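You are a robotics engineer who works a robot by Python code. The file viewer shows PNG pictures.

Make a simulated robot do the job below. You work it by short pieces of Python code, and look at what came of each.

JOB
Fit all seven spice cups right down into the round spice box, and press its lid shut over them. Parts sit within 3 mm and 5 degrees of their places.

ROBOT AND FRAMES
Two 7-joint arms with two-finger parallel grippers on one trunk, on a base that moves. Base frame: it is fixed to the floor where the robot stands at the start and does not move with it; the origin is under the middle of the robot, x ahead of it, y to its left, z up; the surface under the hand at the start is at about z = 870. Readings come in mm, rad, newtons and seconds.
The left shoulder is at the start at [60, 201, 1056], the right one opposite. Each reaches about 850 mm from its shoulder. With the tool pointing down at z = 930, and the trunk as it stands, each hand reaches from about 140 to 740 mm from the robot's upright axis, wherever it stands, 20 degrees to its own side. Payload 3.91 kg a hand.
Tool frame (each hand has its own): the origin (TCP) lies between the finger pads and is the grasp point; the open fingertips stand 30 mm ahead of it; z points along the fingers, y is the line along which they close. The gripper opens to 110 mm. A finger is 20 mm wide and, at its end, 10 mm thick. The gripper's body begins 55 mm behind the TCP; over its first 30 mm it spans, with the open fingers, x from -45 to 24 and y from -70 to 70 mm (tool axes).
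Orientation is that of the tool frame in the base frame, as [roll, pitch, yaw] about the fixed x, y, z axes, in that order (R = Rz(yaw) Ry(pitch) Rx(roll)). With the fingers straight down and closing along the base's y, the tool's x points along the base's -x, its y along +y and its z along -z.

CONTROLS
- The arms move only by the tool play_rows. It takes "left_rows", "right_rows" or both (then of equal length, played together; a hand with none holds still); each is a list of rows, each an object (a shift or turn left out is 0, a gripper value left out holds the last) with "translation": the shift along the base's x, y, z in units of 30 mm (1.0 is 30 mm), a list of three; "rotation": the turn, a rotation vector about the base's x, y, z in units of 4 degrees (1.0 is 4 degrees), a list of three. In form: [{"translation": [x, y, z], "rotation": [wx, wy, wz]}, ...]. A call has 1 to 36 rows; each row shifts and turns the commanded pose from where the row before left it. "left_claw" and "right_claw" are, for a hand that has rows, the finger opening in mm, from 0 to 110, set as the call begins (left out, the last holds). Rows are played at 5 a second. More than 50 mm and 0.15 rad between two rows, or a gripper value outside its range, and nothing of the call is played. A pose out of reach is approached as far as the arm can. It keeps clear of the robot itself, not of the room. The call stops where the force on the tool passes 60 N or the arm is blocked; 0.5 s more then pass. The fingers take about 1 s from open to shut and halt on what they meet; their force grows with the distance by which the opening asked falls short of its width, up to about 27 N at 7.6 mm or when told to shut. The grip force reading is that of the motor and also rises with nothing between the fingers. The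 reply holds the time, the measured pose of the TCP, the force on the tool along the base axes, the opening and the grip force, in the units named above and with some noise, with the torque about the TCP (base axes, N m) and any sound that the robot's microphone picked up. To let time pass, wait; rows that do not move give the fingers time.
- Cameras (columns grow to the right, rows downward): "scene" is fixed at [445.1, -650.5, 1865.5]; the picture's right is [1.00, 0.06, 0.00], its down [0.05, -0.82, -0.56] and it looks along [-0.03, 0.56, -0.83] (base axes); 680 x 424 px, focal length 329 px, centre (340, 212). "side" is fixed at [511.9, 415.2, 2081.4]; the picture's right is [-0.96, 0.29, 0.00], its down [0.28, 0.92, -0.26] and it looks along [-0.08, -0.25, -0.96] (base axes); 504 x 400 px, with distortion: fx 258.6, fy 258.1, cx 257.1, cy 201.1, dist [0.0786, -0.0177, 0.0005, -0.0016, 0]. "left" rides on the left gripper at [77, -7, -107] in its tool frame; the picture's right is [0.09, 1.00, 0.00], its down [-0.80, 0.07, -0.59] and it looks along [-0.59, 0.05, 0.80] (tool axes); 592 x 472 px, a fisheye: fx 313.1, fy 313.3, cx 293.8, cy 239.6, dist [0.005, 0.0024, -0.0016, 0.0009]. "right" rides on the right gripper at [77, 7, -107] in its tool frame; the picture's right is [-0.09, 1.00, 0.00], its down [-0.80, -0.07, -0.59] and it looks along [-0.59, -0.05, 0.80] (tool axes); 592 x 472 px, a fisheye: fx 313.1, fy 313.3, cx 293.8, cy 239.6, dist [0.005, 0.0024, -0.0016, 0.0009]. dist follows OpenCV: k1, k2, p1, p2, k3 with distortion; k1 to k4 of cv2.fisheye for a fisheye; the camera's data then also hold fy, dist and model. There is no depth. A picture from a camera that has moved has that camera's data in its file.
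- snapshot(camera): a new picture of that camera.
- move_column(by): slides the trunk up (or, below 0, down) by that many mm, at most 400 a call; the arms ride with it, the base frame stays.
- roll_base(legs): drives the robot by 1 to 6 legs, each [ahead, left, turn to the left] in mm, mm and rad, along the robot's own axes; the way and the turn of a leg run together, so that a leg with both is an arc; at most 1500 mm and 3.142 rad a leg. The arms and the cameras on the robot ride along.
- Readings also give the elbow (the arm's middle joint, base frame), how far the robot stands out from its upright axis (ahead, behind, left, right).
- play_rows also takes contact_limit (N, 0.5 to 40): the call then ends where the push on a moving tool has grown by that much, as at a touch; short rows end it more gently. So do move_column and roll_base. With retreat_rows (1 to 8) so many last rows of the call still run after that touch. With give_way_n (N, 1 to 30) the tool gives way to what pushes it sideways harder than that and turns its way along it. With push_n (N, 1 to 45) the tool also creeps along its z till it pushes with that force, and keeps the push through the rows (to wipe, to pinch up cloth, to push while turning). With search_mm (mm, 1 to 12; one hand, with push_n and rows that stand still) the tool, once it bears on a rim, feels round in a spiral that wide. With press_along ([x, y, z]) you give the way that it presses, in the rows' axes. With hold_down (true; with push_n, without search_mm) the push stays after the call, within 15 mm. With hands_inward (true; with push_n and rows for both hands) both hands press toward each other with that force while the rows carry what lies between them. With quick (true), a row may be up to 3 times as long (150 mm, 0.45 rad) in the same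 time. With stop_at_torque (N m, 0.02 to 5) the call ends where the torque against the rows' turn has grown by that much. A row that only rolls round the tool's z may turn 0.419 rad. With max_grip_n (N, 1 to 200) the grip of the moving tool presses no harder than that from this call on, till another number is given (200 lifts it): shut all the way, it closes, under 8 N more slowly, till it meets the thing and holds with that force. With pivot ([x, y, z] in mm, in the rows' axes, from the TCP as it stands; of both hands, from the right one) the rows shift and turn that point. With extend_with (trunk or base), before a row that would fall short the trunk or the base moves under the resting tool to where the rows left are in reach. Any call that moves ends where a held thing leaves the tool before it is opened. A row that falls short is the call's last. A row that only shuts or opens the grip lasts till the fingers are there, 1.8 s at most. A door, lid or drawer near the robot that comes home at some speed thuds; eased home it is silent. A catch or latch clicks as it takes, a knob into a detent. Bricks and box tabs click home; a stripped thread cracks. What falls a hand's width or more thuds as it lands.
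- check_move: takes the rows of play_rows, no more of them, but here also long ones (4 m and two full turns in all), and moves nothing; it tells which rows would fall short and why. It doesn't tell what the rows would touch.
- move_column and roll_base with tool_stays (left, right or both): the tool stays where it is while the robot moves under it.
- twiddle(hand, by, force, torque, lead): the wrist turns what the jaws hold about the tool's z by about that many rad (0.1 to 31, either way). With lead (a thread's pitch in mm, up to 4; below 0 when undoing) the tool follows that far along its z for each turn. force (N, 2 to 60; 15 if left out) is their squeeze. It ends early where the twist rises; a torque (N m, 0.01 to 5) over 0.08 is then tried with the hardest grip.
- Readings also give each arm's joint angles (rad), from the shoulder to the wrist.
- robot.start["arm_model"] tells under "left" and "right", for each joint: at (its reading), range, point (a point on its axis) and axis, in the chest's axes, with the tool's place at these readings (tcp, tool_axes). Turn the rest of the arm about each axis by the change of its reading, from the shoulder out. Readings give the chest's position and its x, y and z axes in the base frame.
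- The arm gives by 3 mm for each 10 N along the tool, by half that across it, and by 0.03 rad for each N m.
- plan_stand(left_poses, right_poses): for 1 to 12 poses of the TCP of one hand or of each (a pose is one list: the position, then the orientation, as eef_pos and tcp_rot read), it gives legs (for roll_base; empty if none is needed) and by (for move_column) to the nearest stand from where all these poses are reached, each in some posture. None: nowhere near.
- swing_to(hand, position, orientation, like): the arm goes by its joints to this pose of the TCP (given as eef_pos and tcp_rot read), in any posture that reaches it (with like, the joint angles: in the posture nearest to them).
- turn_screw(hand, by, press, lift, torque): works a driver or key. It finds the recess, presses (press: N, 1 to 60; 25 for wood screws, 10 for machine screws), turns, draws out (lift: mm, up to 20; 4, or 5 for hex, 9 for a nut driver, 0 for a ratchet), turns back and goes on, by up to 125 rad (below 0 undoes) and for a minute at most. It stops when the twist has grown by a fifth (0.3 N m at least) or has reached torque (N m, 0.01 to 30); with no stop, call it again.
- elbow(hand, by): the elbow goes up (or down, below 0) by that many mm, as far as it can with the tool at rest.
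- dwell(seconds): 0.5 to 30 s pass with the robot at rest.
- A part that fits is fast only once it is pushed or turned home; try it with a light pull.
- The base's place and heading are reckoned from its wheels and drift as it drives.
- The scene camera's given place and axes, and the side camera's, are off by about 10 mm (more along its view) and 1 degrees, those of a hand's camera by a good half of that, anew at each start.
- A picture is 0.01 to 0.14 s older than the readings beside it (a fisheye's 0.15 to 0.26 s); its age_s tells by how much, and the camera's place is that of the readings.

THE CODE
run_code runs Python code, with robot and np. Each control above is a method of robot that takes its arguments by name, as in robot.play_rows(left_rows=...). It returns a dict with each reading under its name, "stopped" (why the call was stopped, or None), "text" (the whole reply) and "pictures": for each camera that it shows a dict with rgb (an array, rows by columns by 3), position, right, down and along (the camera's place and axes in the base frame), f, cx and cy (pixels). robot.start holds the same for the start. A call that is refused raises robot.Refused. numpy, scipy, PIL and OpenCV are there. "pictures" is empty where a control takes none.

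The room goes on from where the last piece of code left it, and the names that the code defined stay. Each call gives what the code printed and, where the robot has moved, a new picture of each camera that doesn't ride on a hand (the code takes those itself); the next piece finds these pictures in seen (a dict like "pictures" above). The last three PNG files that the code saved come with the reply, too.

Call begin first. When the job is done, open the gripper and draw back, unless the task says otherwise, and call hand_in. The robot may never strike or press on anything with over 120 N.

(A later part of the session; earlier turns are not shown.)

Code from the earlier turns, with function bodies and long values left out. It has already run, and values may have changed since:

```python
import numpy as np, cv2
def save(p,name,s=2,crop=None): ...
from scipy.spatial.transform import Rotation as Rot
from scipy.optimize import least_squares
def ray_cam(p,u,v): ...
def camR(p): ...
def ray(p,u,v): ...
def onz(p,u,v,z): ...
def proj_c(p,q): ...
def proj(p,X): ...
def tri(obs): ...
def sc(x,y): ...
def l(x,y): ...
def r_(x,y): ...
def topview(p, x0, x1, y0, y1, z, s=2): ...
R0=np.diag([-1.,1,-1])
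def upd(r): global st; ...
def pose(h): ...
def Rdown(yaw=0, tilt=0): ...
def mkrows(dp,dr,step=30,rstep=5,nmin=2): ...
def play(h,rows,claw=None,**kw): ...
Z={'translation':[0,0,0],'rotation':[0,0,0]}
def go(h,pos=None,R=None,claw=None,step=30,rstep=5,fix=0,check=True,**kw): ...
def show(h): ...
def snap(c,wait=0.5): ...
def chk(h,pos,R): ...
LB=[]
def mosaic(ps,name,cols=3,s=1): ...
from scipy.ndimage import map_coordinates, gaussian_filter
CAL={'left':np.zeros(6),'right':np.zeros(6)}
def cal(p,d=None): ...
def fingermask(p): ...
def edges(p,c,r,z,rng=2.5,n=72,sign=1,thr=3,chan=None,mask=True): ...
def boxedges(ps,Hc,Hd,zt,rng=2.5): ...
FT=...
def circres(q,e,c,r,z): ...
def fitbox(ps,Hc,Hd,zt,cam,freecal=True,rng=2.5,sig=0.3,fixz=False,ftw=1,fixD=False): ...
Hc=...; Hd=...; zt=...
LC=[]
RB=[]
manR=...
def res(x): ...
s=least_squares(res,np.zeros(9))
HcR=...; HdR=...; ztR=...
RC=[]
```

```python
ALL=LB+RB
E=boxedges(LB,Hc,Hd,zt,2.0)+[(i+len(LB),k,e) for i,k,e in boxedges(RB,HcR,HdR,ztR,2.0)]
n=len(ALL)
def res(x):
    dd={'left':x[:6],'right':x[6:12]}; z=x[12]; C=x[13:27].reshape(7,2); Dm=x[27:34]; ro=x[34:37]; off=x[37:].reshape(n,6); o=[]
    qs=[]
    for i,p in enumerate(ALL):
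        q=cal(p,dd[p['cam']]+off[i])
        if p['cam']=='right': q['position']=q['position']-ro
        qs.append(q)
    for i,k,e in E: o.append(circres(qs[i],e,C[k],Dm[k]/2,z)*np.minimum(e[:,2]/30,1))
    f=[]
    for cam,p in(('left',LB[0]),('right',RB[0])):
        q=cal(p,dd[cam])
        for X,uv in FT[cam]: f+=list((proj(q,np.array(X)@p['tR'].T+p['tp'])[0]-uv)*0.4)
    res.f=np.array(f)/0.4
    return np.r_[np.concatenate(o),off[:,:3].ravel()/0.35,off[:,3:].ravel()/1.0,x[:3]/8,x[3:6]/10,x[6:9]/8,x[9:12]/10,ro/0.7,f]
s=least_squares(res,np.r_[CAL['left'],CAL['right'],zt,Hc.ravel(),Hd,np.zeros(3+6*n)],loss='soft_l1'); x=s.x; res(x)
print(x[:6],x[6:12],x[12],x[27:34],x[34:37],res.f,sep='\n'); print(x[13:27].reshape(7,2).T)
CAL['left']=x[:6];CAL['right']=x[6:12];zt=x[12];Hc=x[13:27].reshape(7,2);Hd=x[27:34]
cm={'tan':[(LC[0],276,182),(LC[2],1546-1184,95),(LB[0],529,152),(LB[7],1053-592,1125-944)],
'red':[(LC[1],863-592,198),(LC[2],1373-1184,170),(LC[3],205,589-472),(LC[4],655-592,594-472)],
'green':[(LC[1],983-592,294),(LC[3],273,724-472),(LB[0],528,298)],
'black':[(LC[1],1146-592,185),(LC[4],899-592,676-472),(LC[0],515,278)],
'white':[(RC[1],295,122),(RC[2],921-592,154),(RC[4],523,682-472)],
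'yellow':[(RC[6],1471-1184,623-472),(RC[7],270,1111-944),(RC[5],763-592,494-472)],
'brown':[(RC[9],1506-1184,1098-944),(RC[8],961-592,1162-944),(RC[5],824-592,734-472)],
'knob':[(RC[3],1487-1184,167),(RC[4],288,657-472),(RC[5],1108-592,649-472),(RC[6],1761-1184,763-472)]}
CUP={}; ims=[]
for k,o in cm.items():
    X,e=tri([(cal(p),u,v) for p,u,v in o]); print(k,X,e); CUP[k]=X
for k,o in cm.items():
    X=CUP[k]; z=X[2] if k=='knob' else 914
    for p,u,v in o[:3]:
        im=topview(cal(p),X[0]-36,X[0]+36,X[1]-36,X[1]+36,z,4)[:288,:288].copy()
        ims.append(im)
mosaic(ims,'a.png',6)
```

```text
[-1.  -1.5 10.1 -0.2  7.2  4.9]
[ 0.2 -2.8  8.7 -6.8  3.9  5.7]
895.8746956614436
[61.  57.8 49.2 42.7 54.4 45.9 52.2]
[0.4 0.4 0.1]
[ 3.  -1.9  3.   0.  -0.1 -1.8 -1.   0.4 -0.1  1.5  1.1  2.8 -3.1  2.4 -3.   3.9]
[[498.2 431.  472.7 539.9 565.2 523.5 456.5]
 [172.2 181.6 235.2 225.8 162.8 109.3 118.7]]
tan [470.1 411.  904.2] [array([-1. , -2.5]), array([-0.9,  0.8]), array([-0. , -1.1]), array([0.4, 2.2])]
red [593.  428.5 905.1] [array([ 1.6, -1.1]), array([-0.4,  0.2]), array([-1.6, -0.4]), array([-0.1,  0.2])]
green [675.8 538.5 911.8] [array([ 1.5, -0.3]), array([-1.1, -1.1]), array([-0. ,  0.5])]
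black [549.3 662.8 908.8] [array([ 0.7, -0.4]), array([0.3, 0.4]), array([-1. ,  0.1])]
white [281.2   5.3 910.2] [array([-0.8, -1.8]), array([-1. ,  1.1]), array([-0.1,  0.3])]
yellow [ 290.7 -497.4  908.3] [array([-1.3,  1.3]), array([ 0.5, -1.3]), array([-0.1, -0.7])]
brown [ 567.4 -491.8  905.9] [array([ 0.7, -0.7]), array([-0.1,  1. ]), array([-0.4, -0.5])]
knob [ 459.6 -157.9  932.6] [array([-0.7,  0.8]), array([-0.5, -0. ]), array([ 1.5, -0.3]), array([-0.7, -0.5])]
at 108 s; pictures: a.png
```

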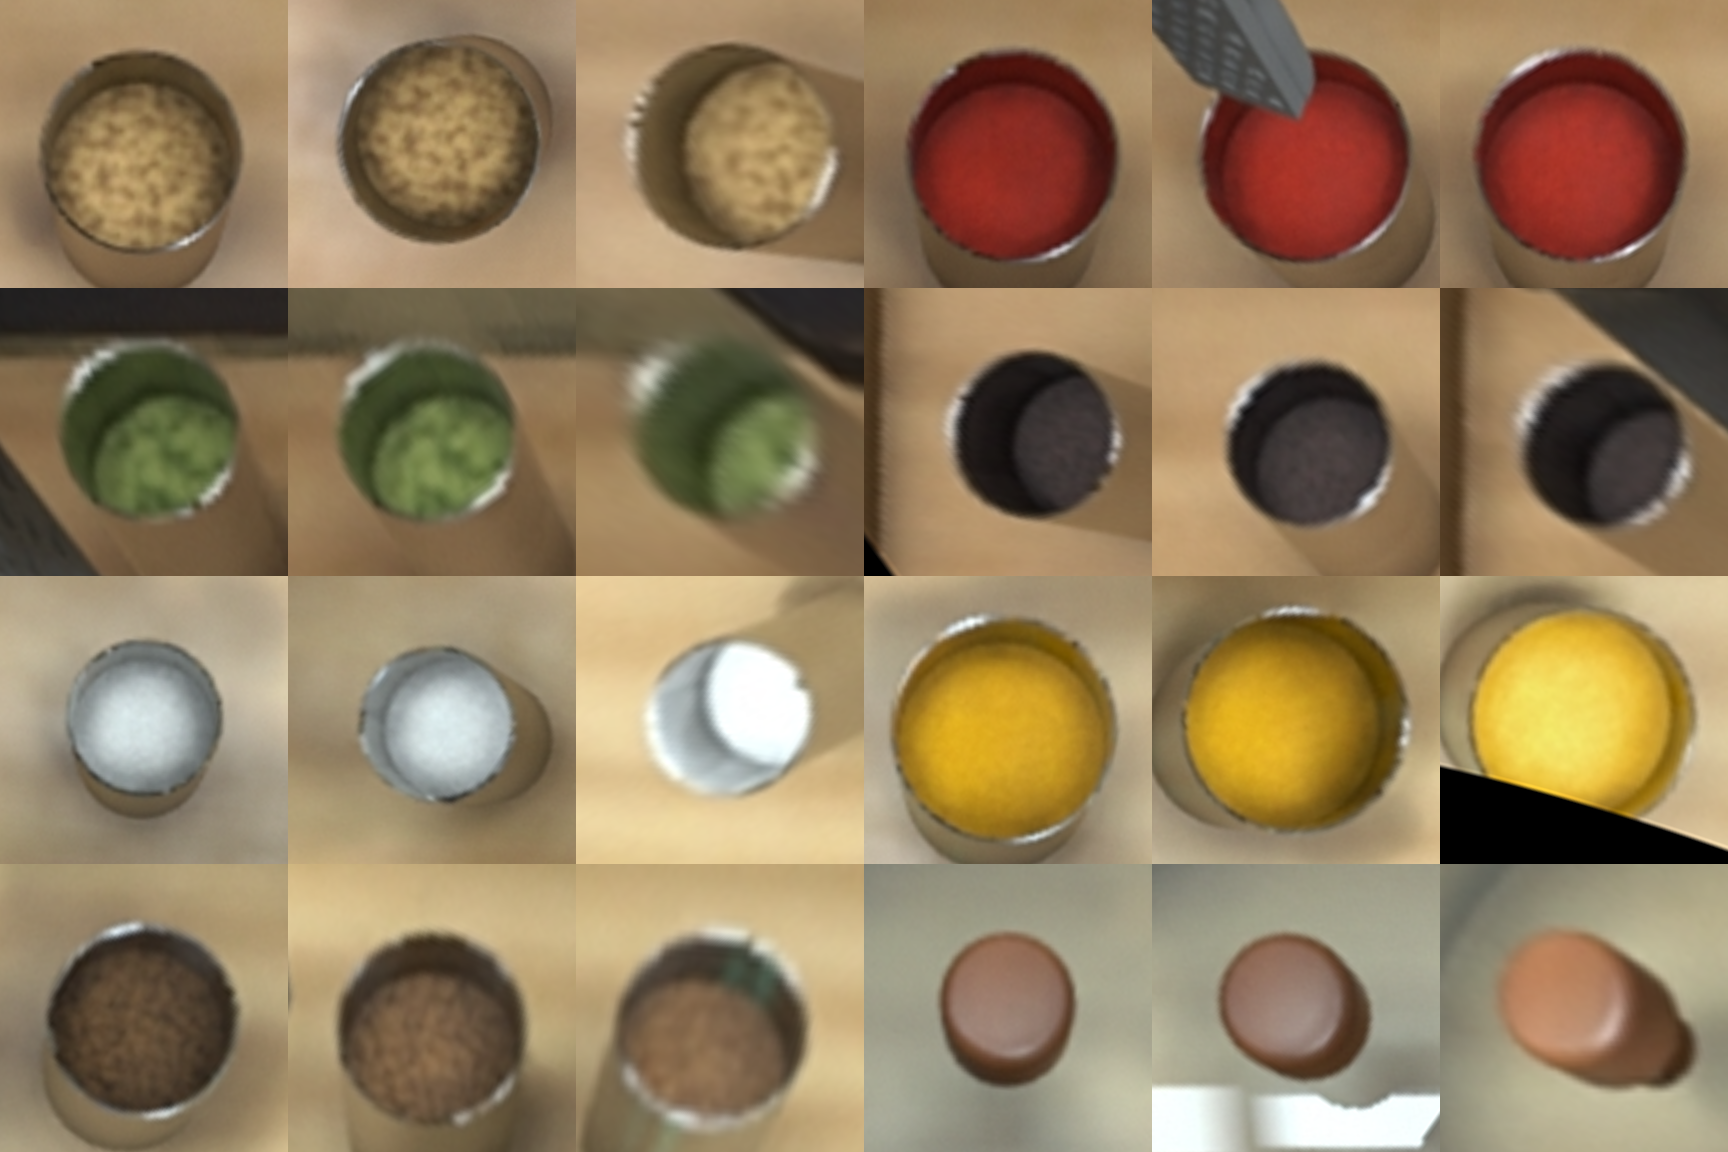

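```python
rc={'tan':[(141,150,203),(439,139,203),(733,146,204)],'red':[(1013,154,212),(1305,156,211),(1581,153,212)],
'green':[(150,430,181),(427,431,180),(724,428,182)],'black':[(1035,434,168),(1309,444,167),(1604,443,167)],
'white':[(145,718,156),(437,724,156),(730,718,160)],'yellow':[(1004,728,225),(1297,719,224),(1582,715,222)],
'brown':[(143,1020,192),(432,1026,190),(712,1027,192)],'knob':[(1008,998,134),(1286,999,134),(1565,992,130)]}
CUP2={}
for k,o in cm.items():
    X=CUP[k]; z=X[2] if k=='knob' else 914; obs=[]; 
    for (p,_,_),(u,v,d) in zip(o,rc[k]):
        W=np.array([X[0]+36-(v%288)/4,X[1]+36-(u%288)/4,z]); q=cal(p); obs.append((q,*proj(q,W)[0]))
    Y,e=tri(obs); ds=[d/4*(q['position'][2]-Y[2])/(q['position'][2]-z) for (q,_,_),(_,_,d) in zip(obs,rc[k])]
    print(k,Y,np.array(ds),e); CUP2[k]=Y
ims=[topview(cal(p),330,590,-290,-30,912,2.2) for p in (RC[3],RC[4],RC[5],RC[2])]
mosaic(ims,'a.png',2)
save(LC[0],'b.png',5,(0,50,200,300))
save(RC[2],'c.png',4,(0,0,340,330))
```

```text
tan [470.5 411.  910.2] [51.8 51.8 51.8] [array([-1. , -0.1]), array([0.6, 1.4]), array([-0.3, -0. ])]
red [592.8 428.1 909.4] [54.3 54.1 54.3] [array([ 1.4, -0.2]), array([-0.7,  0.7]), array([-1.2, -1.3])]
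green [677.7 539.1 912.8] [45.6 45.3 45.7] [array([1.4, 0.1]), array([-1.4, -0.3]), array([ 0. , -0.2])]
black [549.9 662.1 909.6] [43.  42.6 42.7] [array([ 0.7, -0.2]), array([-0.2,  0.7]), array([-0.6, -0.5])]
white [281.1   4.7 912.6] [39.3 39.3 40.3] [array([-0.6, -1.4]), array([-0.8,  0.7]), array([-0.1,  0.3])]
yellow [ 290.9 -497.7  911.2] [57.  56.8 56. ] [array([-1.5,  1.8]), array([ 0.2, -1.6]), array([ 0.1, -0.8])]
brown [ 566.4 -491.8  909.3] [49.  48.4 48.8] [array([ 0.5, -0.1]), array([0.1, 0. ]), array([-0.4, -0.1])]
knob [ 460.3 -157.8  937.7] [32.7 32.7 31.9] [array([0.1, 0.6]), array([-0.3, -0.2]), array([ 0.2, -0.5])]
at 108 s; pictures: a.png, b.png, c.png
```

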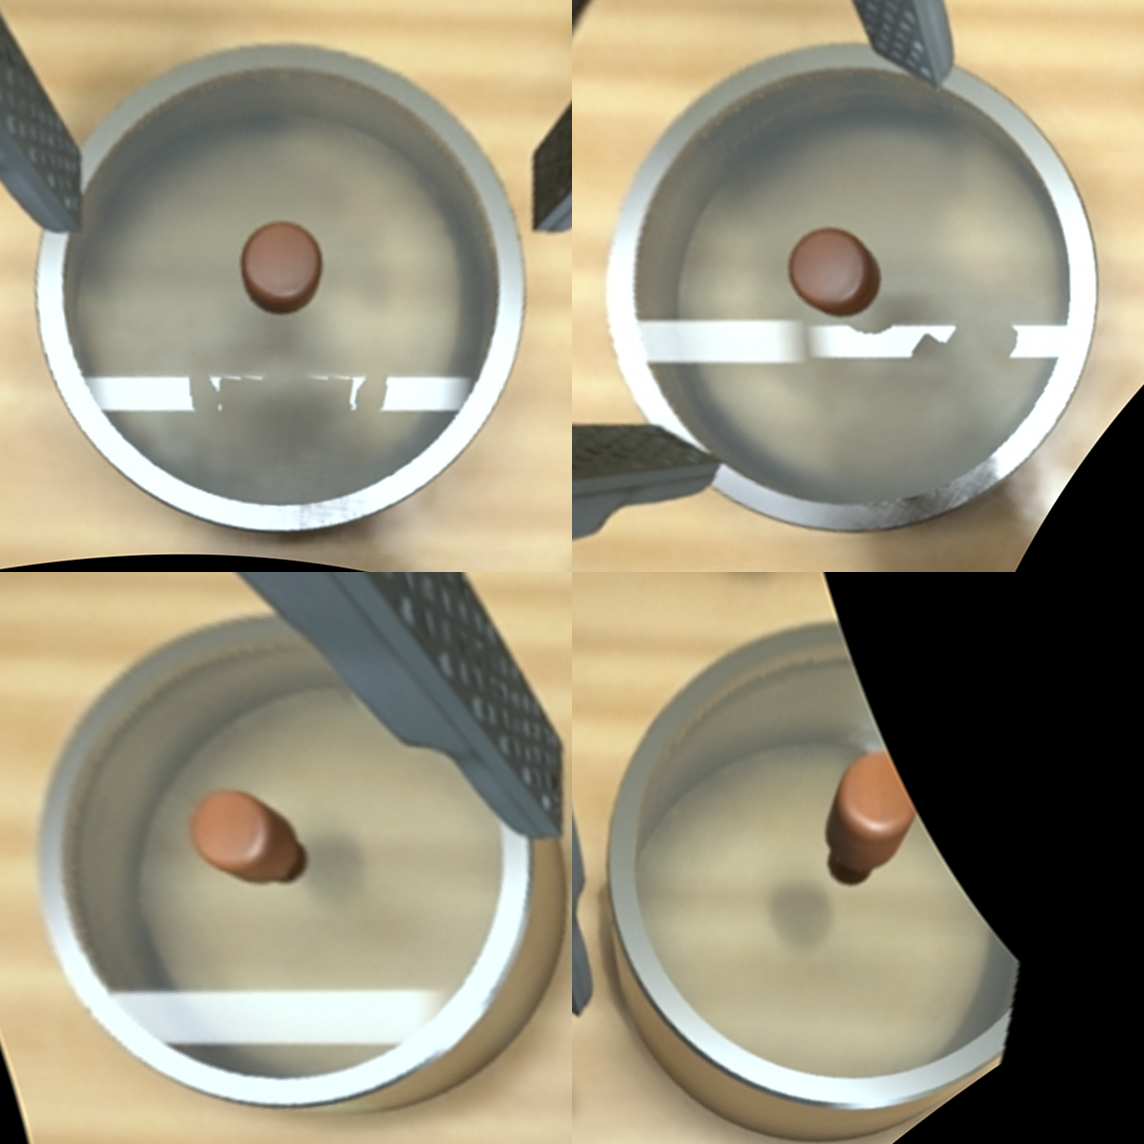

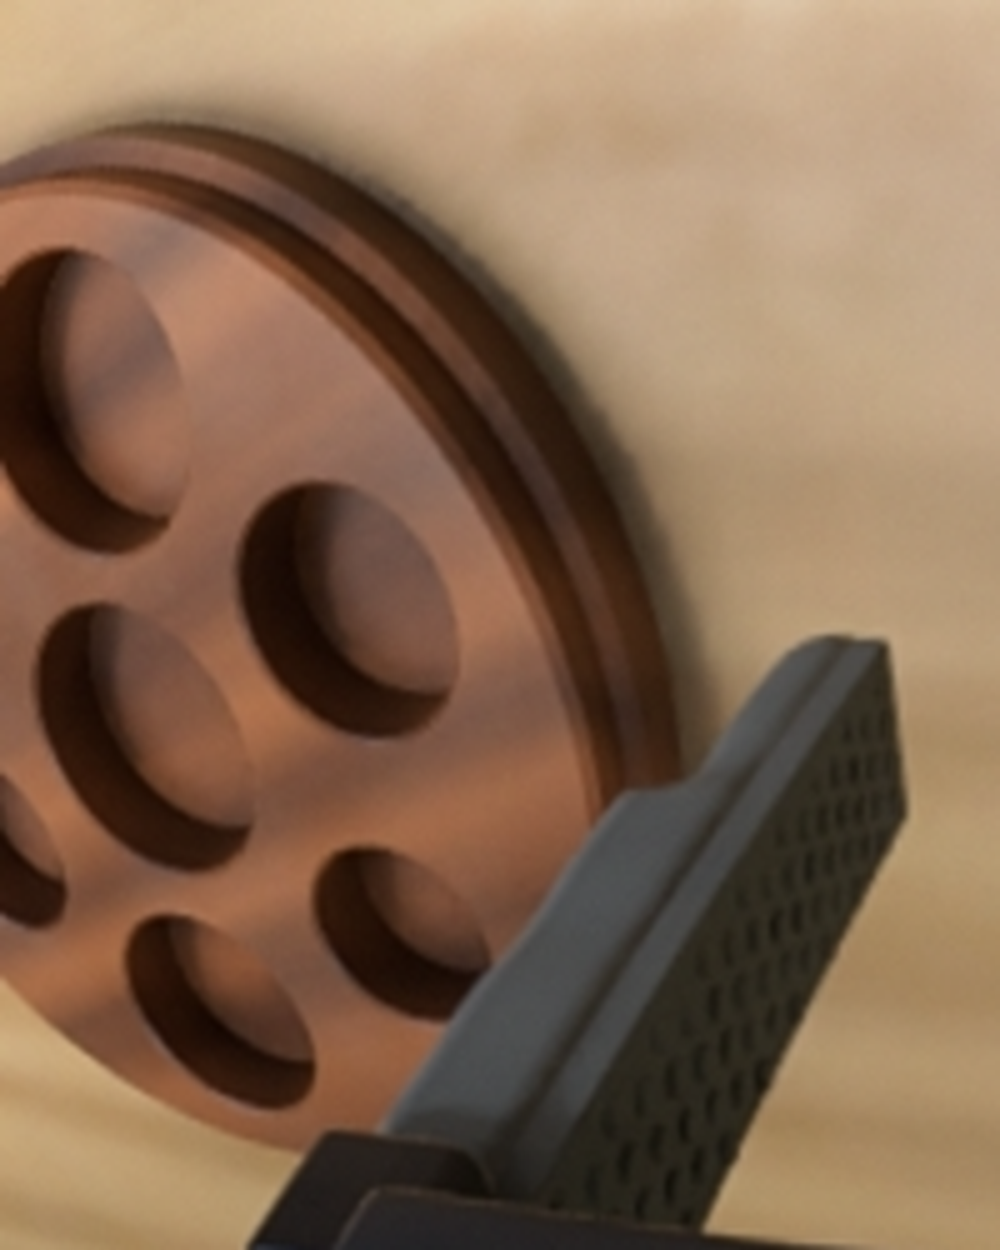

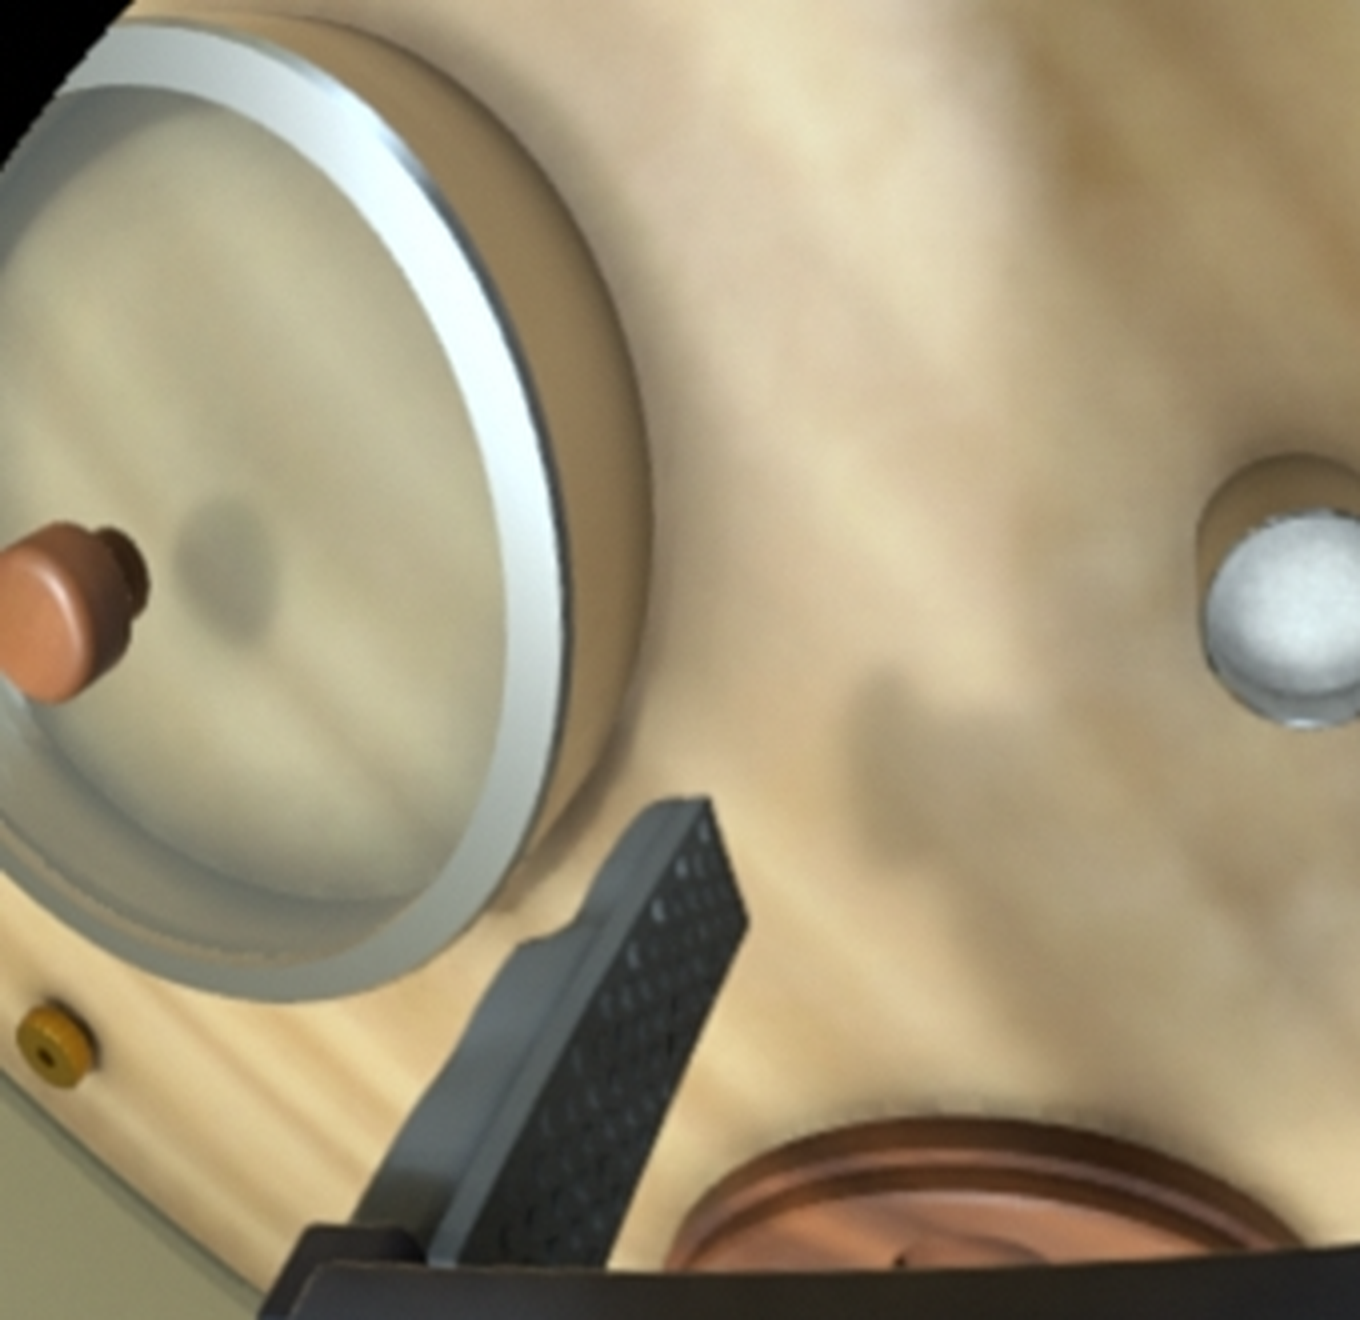

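```python
zs=np.arange(868,890,1.0); sc_=[]
for z in zs:
    tot=0
    for p in ALL:
        q=cal(p); g=np.asarray(p['rgb']).astype(float).mean(2); m=fingermask(p)
        for k in range(7):
            v=Hc[k]-q['position'][:2]; 
            if np.linalg.norm(v)<70: continue
            a=np.arctan2(v[1],v[0])+np.linspace(-.6,.6,15); vals=[]
            for dr in(-.6,.6):
                X=np.c_[Hc[k,0]+(Hd[k]/2+dr)*np.cos(a),Hc[k,1]+(Hd[k]/2+dr)*np.sin(a),np.full(15,z)]; uv=proj(q,X)
                vals.append(map_coordinates(g,[uv[:,1],uv[:,0]],order=1))
            if m[np.clip(uv[:,1].astype(int),0,471),np.clip(uv[:,0].astype(int),0,591)].all(): tot+=(vals[0]-vals[1]).mean()
    sc_.append(tot)
print(np.c_[zs,sc_].T)
go('right',[400,-400,1080],Rdown(0)); go('right',[400,-440,960],Rdown(0),claw=40); go('right',[400,-440,908],Rdown(0),fix=1); show('right')
r=play('right',[{'translation':[0,0,-0.03]}]*20,contact_limit=3); show('right'); upd(robot.dwell(seconds=0.6)); show('right')
go('right',[400,-440,1020],Rdown(0))
go('left',[380,330,1020],Rdown(0),claw=40); go('left',[380,330,908],Rdown(0),fix=1); show('left')
r=play('left',[{'translation':[0,0,-0.03]}]*20,contact_limit=3); show('left'); upd(robot.dwell(seconds=0.6)); show('left')
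go('left',[380,330,1020],Rdown(0)); go('left',[380,480,1100],Rdown(0))
```

```text
[[ 868.   869.   870.   871.   872.   873.   874.   875.   876.   877.   878.   879.   880.   881.   882.   883.   884.   885.   886.   887.   888.   889. ]
 [ 298.5  300.8  303.5  312.8  317.2  355.1  409.5  504.6  642.9  817.7  961.1 1013.2  879.6  598.4  301.9   98.6   -1.4  -44.2  -56.   -68.8  -96.6 -147.9]]
right pos [ 400.  -440.2  908.4] rot(deg) [ 0.2 -0.2 -0.3] F [-0.3, -0.5, -0.4] T [0.02, 0.01, -0.02] w 39.8 g 0.0 t 113.4
STOPPED: stopped in row 12 (right hand): the force on the tool changed by as much as was asked; the commanded pose now lies on the row's line, as far along as the tool got
right pos [ 400.5 -441.   900.3] rot(deg) [ 0.2 -0.2 -0.3] F [0.1, 0.3, 0.2] T [-0.01, 0.02, -0.01] w 39.8 g 0.0 t 116.3
right pos [ 400.5 -441.   900.4] rot(deg) [ 0.2 -0.2 -0.3] F [0.1, 0.4, 0.9] T [-0.01, 0.0, 0.03] w 39.8 g 0.2 t 116.9
OFF by [-0.6  2.9 -1. ] 0.4
left pos [379.6 330.3 908.5] rot(deg) [-0.4 -0.1 -0.2] F [-0.6, -0.7, 0.1] T [0.0, -0.02, 0.02] w 39.7 g 0.1 t 123.3
STOPPED: stopped in row 11 (left hand): the force on the tool changed by as much as was asked; the commanded pose now lies on the row's line, as far along as the tool got
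left pos [377.6 330.4 900.3] rot(deg) [-0.4 -0.1 -0.2] F [-0.2, 0.8, 0.3] T [-0.03, 0.02, 0.0] w 39.7 g 0.1 t 126.1
left pos [377.6 330.2 900. ] rot(deg) [-0.4 -0.1 -0.2] F [-0.5, 0.4, -0.5] T [0.01, -0.01, 0.0] w 39.7 g 0.1 t 126.7
OFF by [ 0.8  3.  -1.4] 0.3
at 131 s; pictures: scene, side
```

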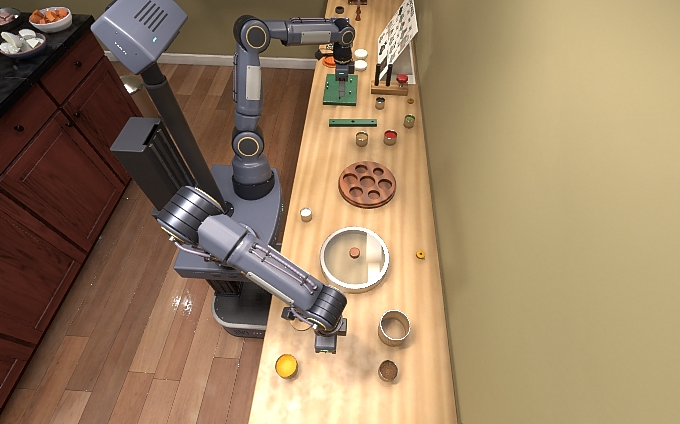

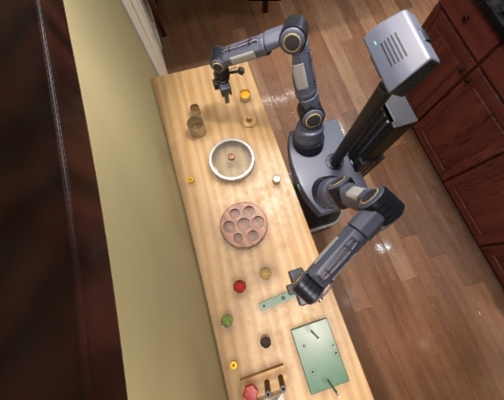

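```python
CD={'white':39.6,'black':42.7,'green':45.8,'brown':48.7,'tan':51.6,'red':54.2,'yellow':57.2}
HOLE={'white':3,'black':5,'green':2,'brown':6,'tan':4,'red':1,'yellow':0}
def clear(k,yaw,placed,gap=3,th=12):
    c=Hc[HOLE[k]]; Rm=Rdown(yaw); best=99
    for o in placed:
        v=Rm.T@np.r_[Hc[HOLE[o]]-c,0]
        dx=max(abs(v[0])-10,0); y0=CD[k]/2; y1=y0+gap+th; dy=max(abs(v[1])-y1,y0-abs(v[1]),0)
        best=min(best,np.hypot(dx,dy)-CD[o]/2)
    return best
order=['yellow','brown','red','tan','white','green','black']
yaws=np.arange(-90,91,10); print('       ',yaws)
for i,k in enumerate(order): print(k,np.array([clear(k,y,order[:i]) for y in yaws]))
print('holder',tri([(cal(RC[9]),1645-1184,1055-944),(cal(RC[5]),917-592,755-472)]))
def gradimg(p):
    g=np.asarray(p['rgb']).astype(np.float32); return g
def fitrim(p,c,d,z,rng=4,dr=(-0.9,-0.4,0.1),show_=None,usemask=True,up=np.array([0,0,1.])):
    q=cal(p) if p['cam'] in CAL else p; s=5; half=d/2+rng+5
    im=topview(q,c[0]-half,c[0]+half,c[1]-half,c[1]+half,z,s); 
    mk=fingermask(p) if usemask else np.ones(np.asarray(p['rgb']).shape[:2],np.uint8)
    m=topview(dict(q,rgb=mk*255),c[0]-half,c[0]+half,c[1]-half,c[1]+half,z,s)>200
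    f=cv2.GaussianBlur(np.log(im.astype(np.float32)+20),(0,0),1.5)
    gu=np.gradient(f,axis=1); gv=np.gradient(f,axis=0)
    th=np.linspace(0,2*np.pi,180,endpoint=False); cu,sv=np.cos(th),np.sin(th)
    def score(u,v,r):
        U=u+r*s*cu; V=v+r*s*sv
        a=np.stack([map_coordinates(gu[...,j],[V,U],order=1)*cu+map_coordinates(gv[...,j],[V,U],order=1)*sv for j in range(3)])
        w=map_coordinates(m.astype(float),[V,U],order=0)
        return (np.sqrt(np.linalg.norm(a,axis=0))*w).sum()/max(w.sum(),1)
    u0=v0=half*s; best=(-1,u0,v0)
    for stp,R in((2.5,rng*s),(0.5,2.5)):
        _,u0,v0=best
        for du in np.arange(-R,R+.01,stp):
            for dv in np.arange(-R,R+.01,stp):
                sc=sum(score(u0+du,v0+dv,d/2+e) for e in dr)
                if sc>best[0]: best=(sc,u0+du,v0+dv)
    _,u,v=best; out=np.array([c[0]+half-v/s,c[1]+half-u/s])
    im=im.copy()
    for a in th[::6]: cv2.circle(im,(int(round(u+d/2*s*np.cos(a))),int(round(v+d/2*s*np.sin(a)))),1,(0,255,255),-1)
    im[~m]=im[~m]//2
    return out,cv2.resize(im,(450,450),interpolation=cv2.INTER_CUBIC)
def fingermask(p):
    m=np.ones((472,592),np.uint8); w=p['w']/2; Rt=p['tR']; q=cal(p)
    for sg in(-1,1):
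        pts=[[x,sg*y,z] for x in(-11.5,11.5) for y,z in((w-.7,31.5),(w+12,31.5),(w-.7,0),(w+20,0),(w-.7,-30),(w+24,-30),(w-.7,-55),(w+26,-55))]
        uv=proj(q,np.array(pts)@Rt.T+p['tp'])
        cv2.fillConvexPoly(m,cv2.convexHull(uv.astype(np.int32)),0)
    m[284:]=0
    yy,xx=np.mgrid[:472,:592]; m[np.hypot(xx-294,yy-238)>345]=0
    m[:3]=0;m[:,:3]=0;m[:,-3:]=0
    return m
k='yellow'; c=CUP2[k]
go('right',[c[0],c[1],1020],Rdown(0),claw=90); go('right',[c[0],c[1],965],Rdown(0),fix=2); p=snap('right'); show('right')
import time; t0=time.time(); o,im=fitrim(p,c,CD[k],910); print(o,time.time()-t0)
save(im,'a.png',1); save(p,'b.png',1.5)
```

```text
[-90 -80 -70 -60 -50 -40 -30 -20 -10   0  10  20  30  40  50  60  70  80  90]
yellow [99 99 99 99 99 99 99 99 99 99 99 99 99 99 99 99 99 99 99]
brown [14.9  8.5  3.1 -0.5 -1.3 -0.2 -0.8 -1.2  1.3  6.1 12.2 18.9 24.3 28.6 33.2 30.5 26.  21.3 14.9]
red [-3.5 -3.6 -0.4  5.1 11.9 18.9 19.1 12.   5.9  1.5  0.2  1.3  0.7  0.6  1.6 -2.7 -4.  -2.9 -3.5]
tan [-2.3 -2.6  0.3  5.5 11.9 18.8 24.2 28.8 33.6 30.8 26.  21.2 14.8  8.   2.2 -1.8 -2.8 -1.7 -2.3]
white [15.6 10.2  6.   3.6  3.3  4.5  3.9  3.2  4.8  6.3  6.1  7.2  6.6  5.9  7.6 11.1 16.1 21.5 15.6]
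green [ 9.5  9.   5.6  2.4  1.7  2.9  2.3  1.8  4.   0.9  0.3  1.4  0.8  0.3  2.5  6.9  9.  10.1  9.5]
black [6.4 5.8 7.7 4.9 4.5 5.6 5.  4.4 4.8 2.  1.6 2.8 2.2 1.6 3.5 6.2 5.8 7.  6.4]
holder (array([ 581.4, -380.8,  939.2]), [array([1.4, 0.3]), array([-0.7, -0.6])])
right pos [ 290.8 -497.5  965.9] rot(deg) [ 0.  -0.1 -0. ] F [0.3, -0.3, 0.5] T [-0.01, -0.02, 0.0] w 90.0 g 0.1 t 135.3
[ 289.7 -497.7] 0.7707102298736572
at 135 s; pictures: scene, side, a.png, b.png
```

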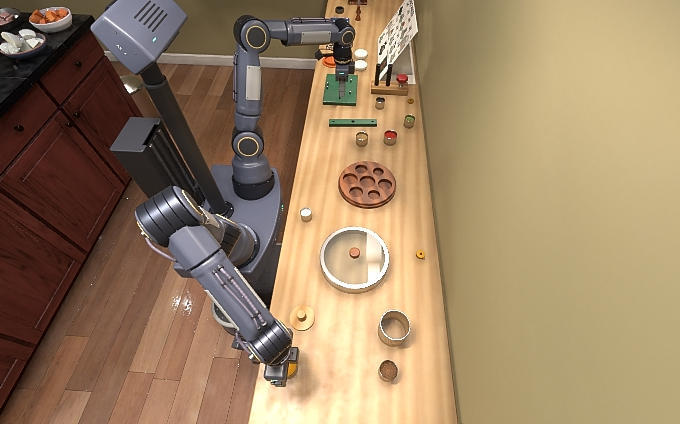

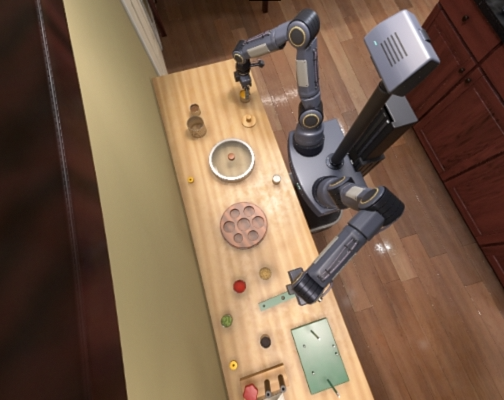

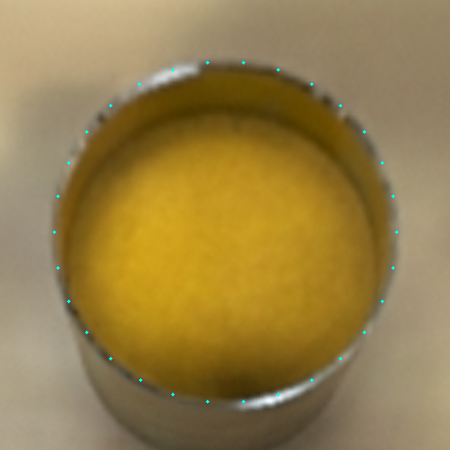

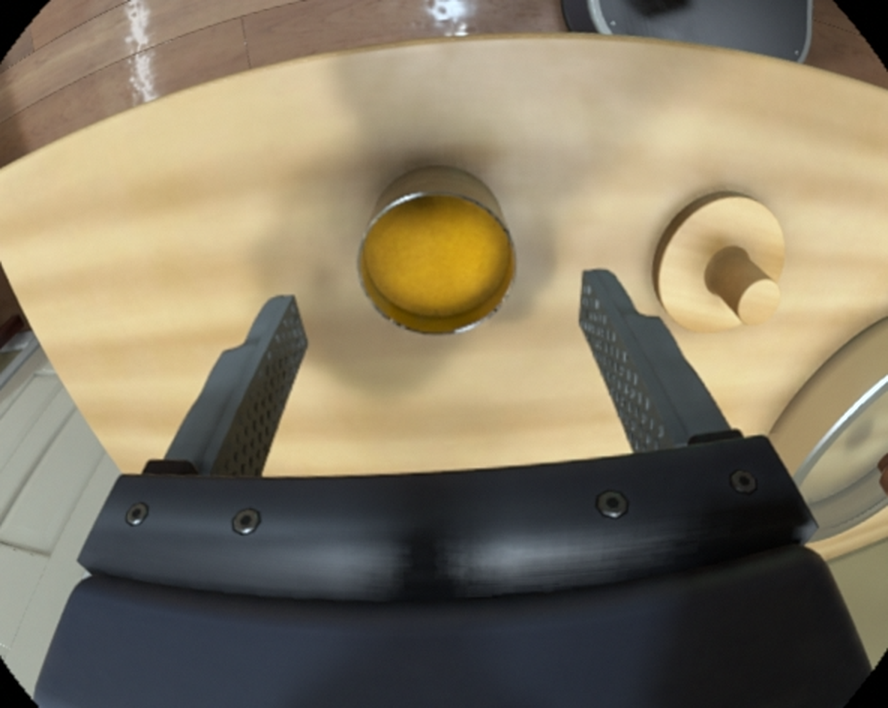

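```python
HELD={}
def inhand(h,k,zrim):
    p=snap(h); tp,tR=p['tp'],p['tR']
    # express camera in an upright tool-fixed frame
    q=cal(p); M=R0@tR.T
    def conv(q):
        q2=dict(q); q2['position']=M@(q['position']-tp)
        for a in('right','down','along'): q2[a]=M@q[a]
        return q2
    p2=conv(p); p2['tp']=np.zeros(3); p2['tR']=R0
    o,im=fitrim(p2,[0,0],CD[k],-zrim)
    return R0.T@np.r_[o,-zrim],im,p
def grip(h,k,c,yaw,R=None):
    R=Rdown(yaw) if R is None else R
    go(h,[c[0],c[1],945],R,step=15); go(h,[c[0],c[1],923],R,step=8,fix=2); show(h)
    p0=snap(h,0.5); o,im0=fitrim(p0,c,CD[k],910); print('cup before',o,'tcp',p0['tp'])
    play(h,[Z]*8,claw=0,max_grip_n=18); show(h)
    zr=pose(h)[0][2]-910
    t1,im1,p1=inhand(h,k,zr)
    go(h,pose(h)[0]+[0,0,15],None,step=6); go(h,[c[0],c[1],1010],R,step=18)
    t2,im2,p2=inhand(h,k,zr); show(h); print('in hand',t1,t2)
    HELD[h]=t2
    mosaic([im0,im1,im2],'a.png'); save(p2,'b.png',1.3)
grip('right','yellow',o,0)
```

```text
right pos [ 289.5 -498.5  923. ] rot(deg) [ 0.  -0.1 -0. ] F [0.5, 0.9, 0.5] T [-0.03, 0.01, -0.02] w 90.0 g 0.0 t 139.2
cup before [ 290.8 -497.2] tcp [ 289.5 -498.5  922.9]
right pos [ 288.7 -497.1  922.2] rot(deg) [-0.4  0.1  0. ] F [0.3, -0.3, 0.4] T [-0.03, -0.01, 0.01] w 57.5 g 15.9 t 142.9
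right pos [ 291.7 -497.6 1010.3] rot(deg) [ 0.2 -0.1  0. ] F [-0.1, 0.4, -0.8] T [-0.03, 0.0, -0.01] w 57.5 g 15.6 t 146.9
in hand [-2.7  0.9 12.2] [-0.6  0.6 12.2]
at 147 s; pictures: scene, side, a.png, b.png
```

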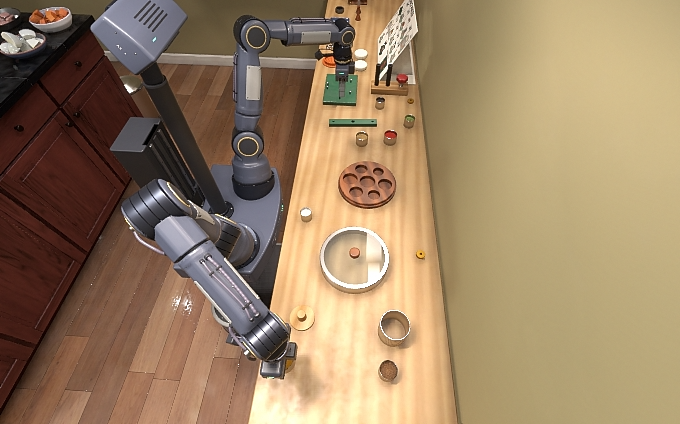

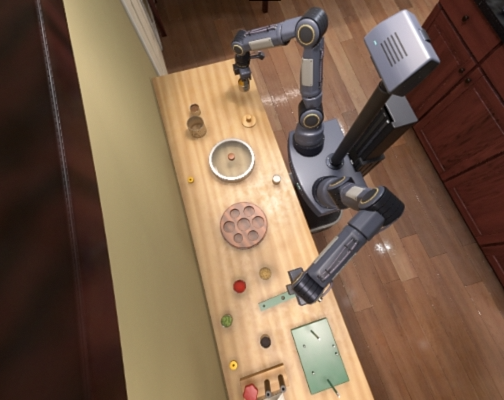

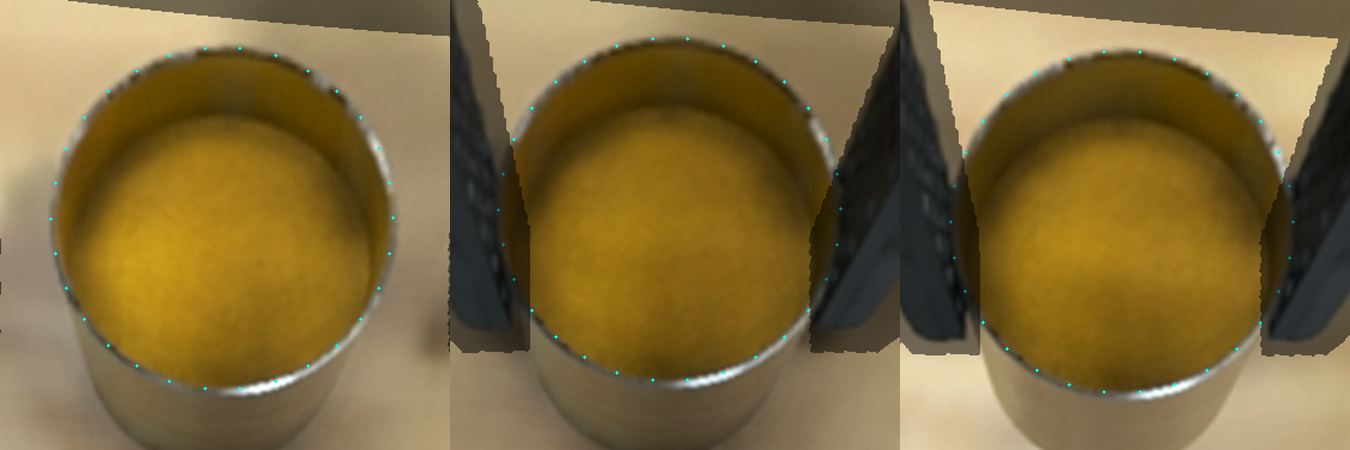

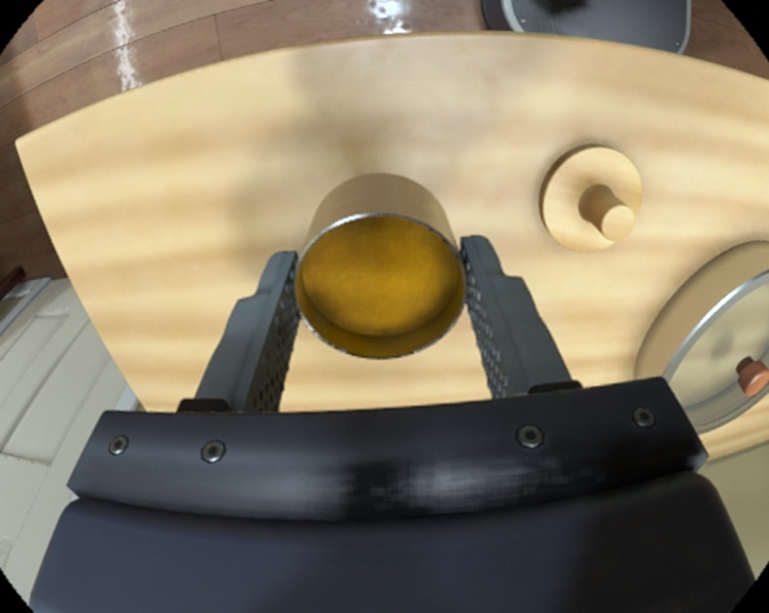

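```python
def rel(p): return p['tR'].T@(p['position']-p['tp']), Rot.from_matrix(p['tR'].T@camR(p)).as_rotvec()*1000
for p in LB+RB: print(p['cam'],*rel(p))
ps=[snap('right',0.5) for i in range(4)]
for p in ps: print(p['tp'],p['position'],*rel(p),p['age_s'])
print(robot.snapshot(camera='right')['text'])
for i in range(3): print(inhand('right','yellow',12.2)[0])
```

```text
left [  77.3   -7.4 -107.3] [-513.2 -474.4 1429. ]
left [  78.1   -6.  -106.5] [-514.5 -473.6 1430.7]
left [  78.4   -8.5 -107.2] [-513.6 -470.9 1429.1]
left [  77.    -7.8 -107.2] [-516.  -469.6 1431.1]
left [  76.7   -7.2 -107.2] [-514.8 -471.4 1428.2]
left [  78.6   -6.5 -107.3] [-513.8 -471.8 1428.9]
left [  77.    -7.6 -106.2] [-516.4 -472.4 1428.1]
left [  77.9   -8.6 -104.9] [-518.2 -467.7 1428.8]
right [  79.2    7.3 -106.2] [-481.6 -525.7 1597.7]
right [  77.3    7.9 -106. ] [-478.6 -525.6 1598.3]
right [  78.5    4.6 -107.1] [-482.6 -525.4 1597.3]
right [  77.     6.6 -106.8] [-483.6 -523.1 1596.6]
right [  77.6    6.9 -106.6] [-479.7 -529.5 1601.1]
right [  76.9    6.7 -106.6] [-482.9 -526.6 1598.5]
[ 291.6 -497.6 1010.3] [ 213.3 -490.4 1116.8] [  78.1    7.6 -106.6] [-478.9 -528.4 1595.4] 0.212
[ 291.6 -497.6 1010.3] [ 213.3 -490.4 1116.8] [  78.1    7.6 -106.6] [-479.  -528.5 1595.4] 0.188
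[ 291.6 -497.6 1010.3] [ 213.3 -490.4 1116.8] [  78.1    7.6 -106.6] [-479.  -528.5 1595.4] 0.198
[ 291.6 -497.6 1010.3] [ 213.3 -490.4 1116.8] [  78.1    7.6 -106.6] [-479.  -528.5 1595.4] 0.207
taken
[-0.6  0.6 12.2]
[-0.6  0.6 12.2]
[-0.6  0.6 12.2]
at 150 s; pictures: scene, side
```

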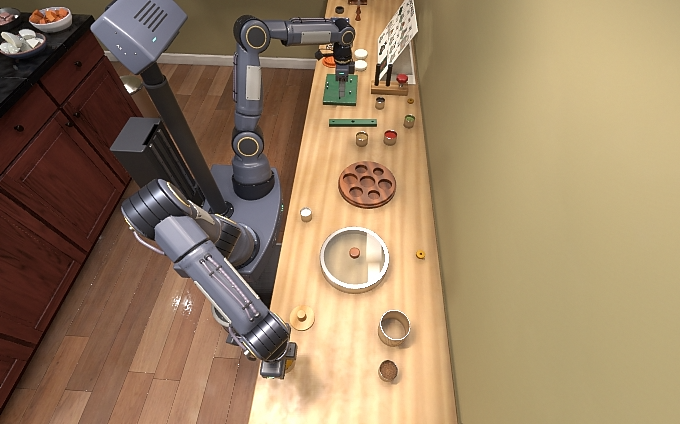

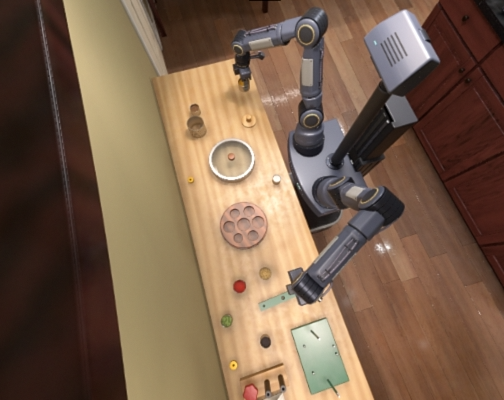

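```python
HE={}
for cam,ps_ in(('left',LB+LC),('right',RB+RC)):
    t=np.array([rel(p)[0] for p in ps_]); rr=Rot.from_rotvec(np.array([rel(p)[1] for p in ps_])/1000)
    HE[cam]=(t.mean(0),rr.mean().as_matrix()); print(cam,t.mean(0),t.std(0),((rr*rr.mean().inv()).as_rotvec()*1000).std(0))
def fromtool(p):
    q=dict(p); t,Rr=HE[p['cam']]; q['position']=p['tp']+p['tR']@t; q['right'],q['down'],q['along']=(p['tR']@Rr).T; return q
def locate(p,C=None,holes=range(7),rng=2.5,free='xy'):
    C=Hc if C is None else C
    Es=[(k,edges(p,C[k],Hd[k]/2,zt,rng=rng,thr=12)) for k in holes]; Es=[(k,e) for k,e in Es if len(e)>4]
    q=cal(p); c0=C[0]
    def tr(x): 
        a=x[2]/1000; return (C-c0)@np.array([[np.cos(a),np.sin(a)],[-np.sin(a),np.cos(a)]])+c0+x[:2]
    def res(x):
        Cn=tr(x); return np.r_[np.concatenate([circres(q,e,Cn[k],Hd[k]/2,zt+x[3])*np.minimum(e[:,2]/30,1) for k,e in Es]),x[3]/(0.01 if free=='xy' else 2),x[2]/100]
    s=least_squares(res,np.zeros(4),loss='soft_l1',f_scale=0.5)
    return tr(s.x),s.x,np.std(s.fun),sum(len(e) for k,e in Es)
A=np.array([locate(p)[1] for p in ALL]); B=np.array([locate(fromtool(p))[1] for p in ALL])
print(A.T,A.std(0)); print(B.T,B.std(0))
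```

```text
left [  77.5   -7.2 -106.7] [0.6 1.  0.7] [1.7 1.2 2.1]
right [  77.8    6.9 -106.3] [0.8 1.1 0.9] [1.4 1.1 1.5]
[[-0.   0.2  0.7 -0.  -0.7  0.3 -0.3 -1.8 -0.1  0.2  0.9  0.2 -0.5  0.9]
 [-0.3  0.9 -1.   0.5 -1.1  0.6 -0.3  0.5  1.2  0.7  0.3  1.5 -0.7 -0.1]
 [ 1.6 -0.5  0.8  0.5  0.4 -0.4 -1.2 -1.5  0.9  0.6  1.4 -0.2 -0.8 -1.1]
 [ 0.   0.   0.  -0.  -0.   0.  -0.  -0.   0.  -0.   0.   0.   0.   0. ]] [0.7 0.8 0.9 0. ]
[[-0.8  0.5 -0.6 -0.4 -0.9  0.8 -1.  -0.8  1.4  0.3 -1.   0.1 -0.3 -0.4]
 [ 0.8  0.1  0.2  0.2 -0.1 -0.3  0.   0.3  0.5 -0.1  0.9  0.3  0.2 -0.1]
 [ 2.4  1.7  0.7  2.5 -0.  -0.2 -0.7 -1.7  0.9  0.9  0.1 -2.   3.2 -0.1]
 [-0.   0.   0.  -0.  -0.   0.   0.  -0.   0.   0.  -0.  -0.   0.   0. ]] [0.7 0.3 1.5 0. ]
at 150 s; pictures: none, as the robot has not moved
```

```python
def avg(p):
    q=fromtool(p); o=dict(p); o['position']=(p['position']+q['position'])/2
    Rc=Rot.from_matrix(np.array([camR(p),camR(q)])).mean().as_matrix(); o['right'],o['down'],o['along']=Rc.T
    t,Rr=HE[p['cam']]; o['tR']=Rc@Rr.T; o['tp']=o['position']-o['tR']@t
    return o
def look(h,w=0.5): return avg(snap(h,w))
def inhand(h,k,zrim,p=None):
    p=look(h) if p is None else p
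    p2=dict(p); p2['tp']=np.zeros(3); p2['tR']=R0; p2=fromtool(p2)
    o,im=fitrim(p2,[0,0],CD[k],-zrim)
    return R0.T@np.r_[o,-zrim],im,p
def cupmask(p,k,t):
    m=fingermask0(p)
    if k:
        a=np.linspace(0,6.283,40); r=CD[k]/2+1.5
        pts=np.vstack([np.c_[t[0]+r*np.cos(a),t[1]+r*np.sin(a),np.full(40,z)] for z in(t[2]-1,t[2]+41)])
        cv2.fillConvexPoly(m,cv2.convexHull(proj(cal(p),pts@p['tR'].T+p['tp']).astype(np.int32)),0)
    for o in PLACED:
        a=np.linspace(0,6.283,40); r=CD[o]/2+2.5; c=Hc[HOLE[o]]
        pts=np.vstack([np.c_[c[0]+r*np.cos(a),c[1]+r*np.sin(a),np.full(40,z)] for z in(896,920)])
        cv2.fillConvexPoly(m,cv2.convexHull(proj(cal(p),pts).astype(np.int32)),0)
    return m
fingermask0=fingermask
def fingermask(p): return p['mask'] if 'mask' in p else fingermask0(p)
PLACED=[]
def boxview(p,C,s=3):
    c=C[0]; im=topview(cal(p),c[0]-120,c[0]+120,c[1]-120,c[1]+120,zt,s).copy()
    for k in range(7):
        for a in np.linspace(0,6.283,25): cv2.circle(im,(int(round((120-(C[k,1]-c[1])-Hd[k]/2*np.sin(a))*s)),int(round((120-(C[k,0]-c[0])-Hd[k]/2*np.cos(a))*s))),1,(0,255,255),-1)
    return im
def aim(h,k,rng=2.5):
    p=look(h); t,im,_=inhand(h,k,HELD[h][2],p)
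    p['mask']=cupmask(p,k,t)
    C,x,rms,n=locate(p,holes=[j for j in range(7) if j not in [HOLE[o] for o in PLACED]],rng=rng)
    b=p['tp']+p['tR']@(t+[0,0,40]); e=C[HOLE[k]]-b[:2]
    print('inhand',t,'box shift',x[:3],'rms %.2f n %d'%(rms,n),'bottom',b,'need',e, 'tilt',np.degrees(p['tR'][:2,2]))
    save(np.hstack([boxview(p,C),cv2.resize(im,(720,720))]),'a.png',1); save(p,'b.png',1.3)
    return e,b,C,p
def rel_move(h,d,step=8,**kw):
    return play(h,mkrows(np.array(d,float),np.zeros(3),step)+[Z],**kw)
t,_,_=inhand('right','yellow',12.2); print(t); HELD['right']=t
go('right',[330,-400,1050],Rdown(0),step=22,check=False); go('right',[Hc[0,0]-20,100,1050],Rdown(0),step=25,check=False)
go('right',[Hc[0,0]+t[0],Hc[0,1]-t[1],975],Rdown(0),step=15)
e,b,C,p=aim('right','yellow')
```

```text
[-0.7  0.2 12.2]
inhand [-0.3  0.9 12.2] box shift [-0.2  1.   2.9] rms 0.55 n 261 bottom [497.5 172.9 922. ] need [0.5 0.3] tilt [ 0.  -0.2]
Traceback (most recent call last):
  File "code17", line 45, in <module>
    e,b,C,p=aim('right','yellow')
            ~~~^^^^^^^^^^^^^^^^^^
  File "code17", line 38, in aim
    save(np.hstack([boxview(p,C),cv2.resize(im,(720,720))]),'a.png',1); save(p,'b.png',1.3)
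         ~~~~~~~~~^^^^^^^^^^^^^^^^^^^^^^^^^^^^^^^^^^^^^^^^^
ValueError: all the input array dimensions except for the concatenation axis must match exactly, but along dimension 0, the array at index 0 has size 721 and the array at index 1 has size 720
at 162 s; pictures: scene, side
```

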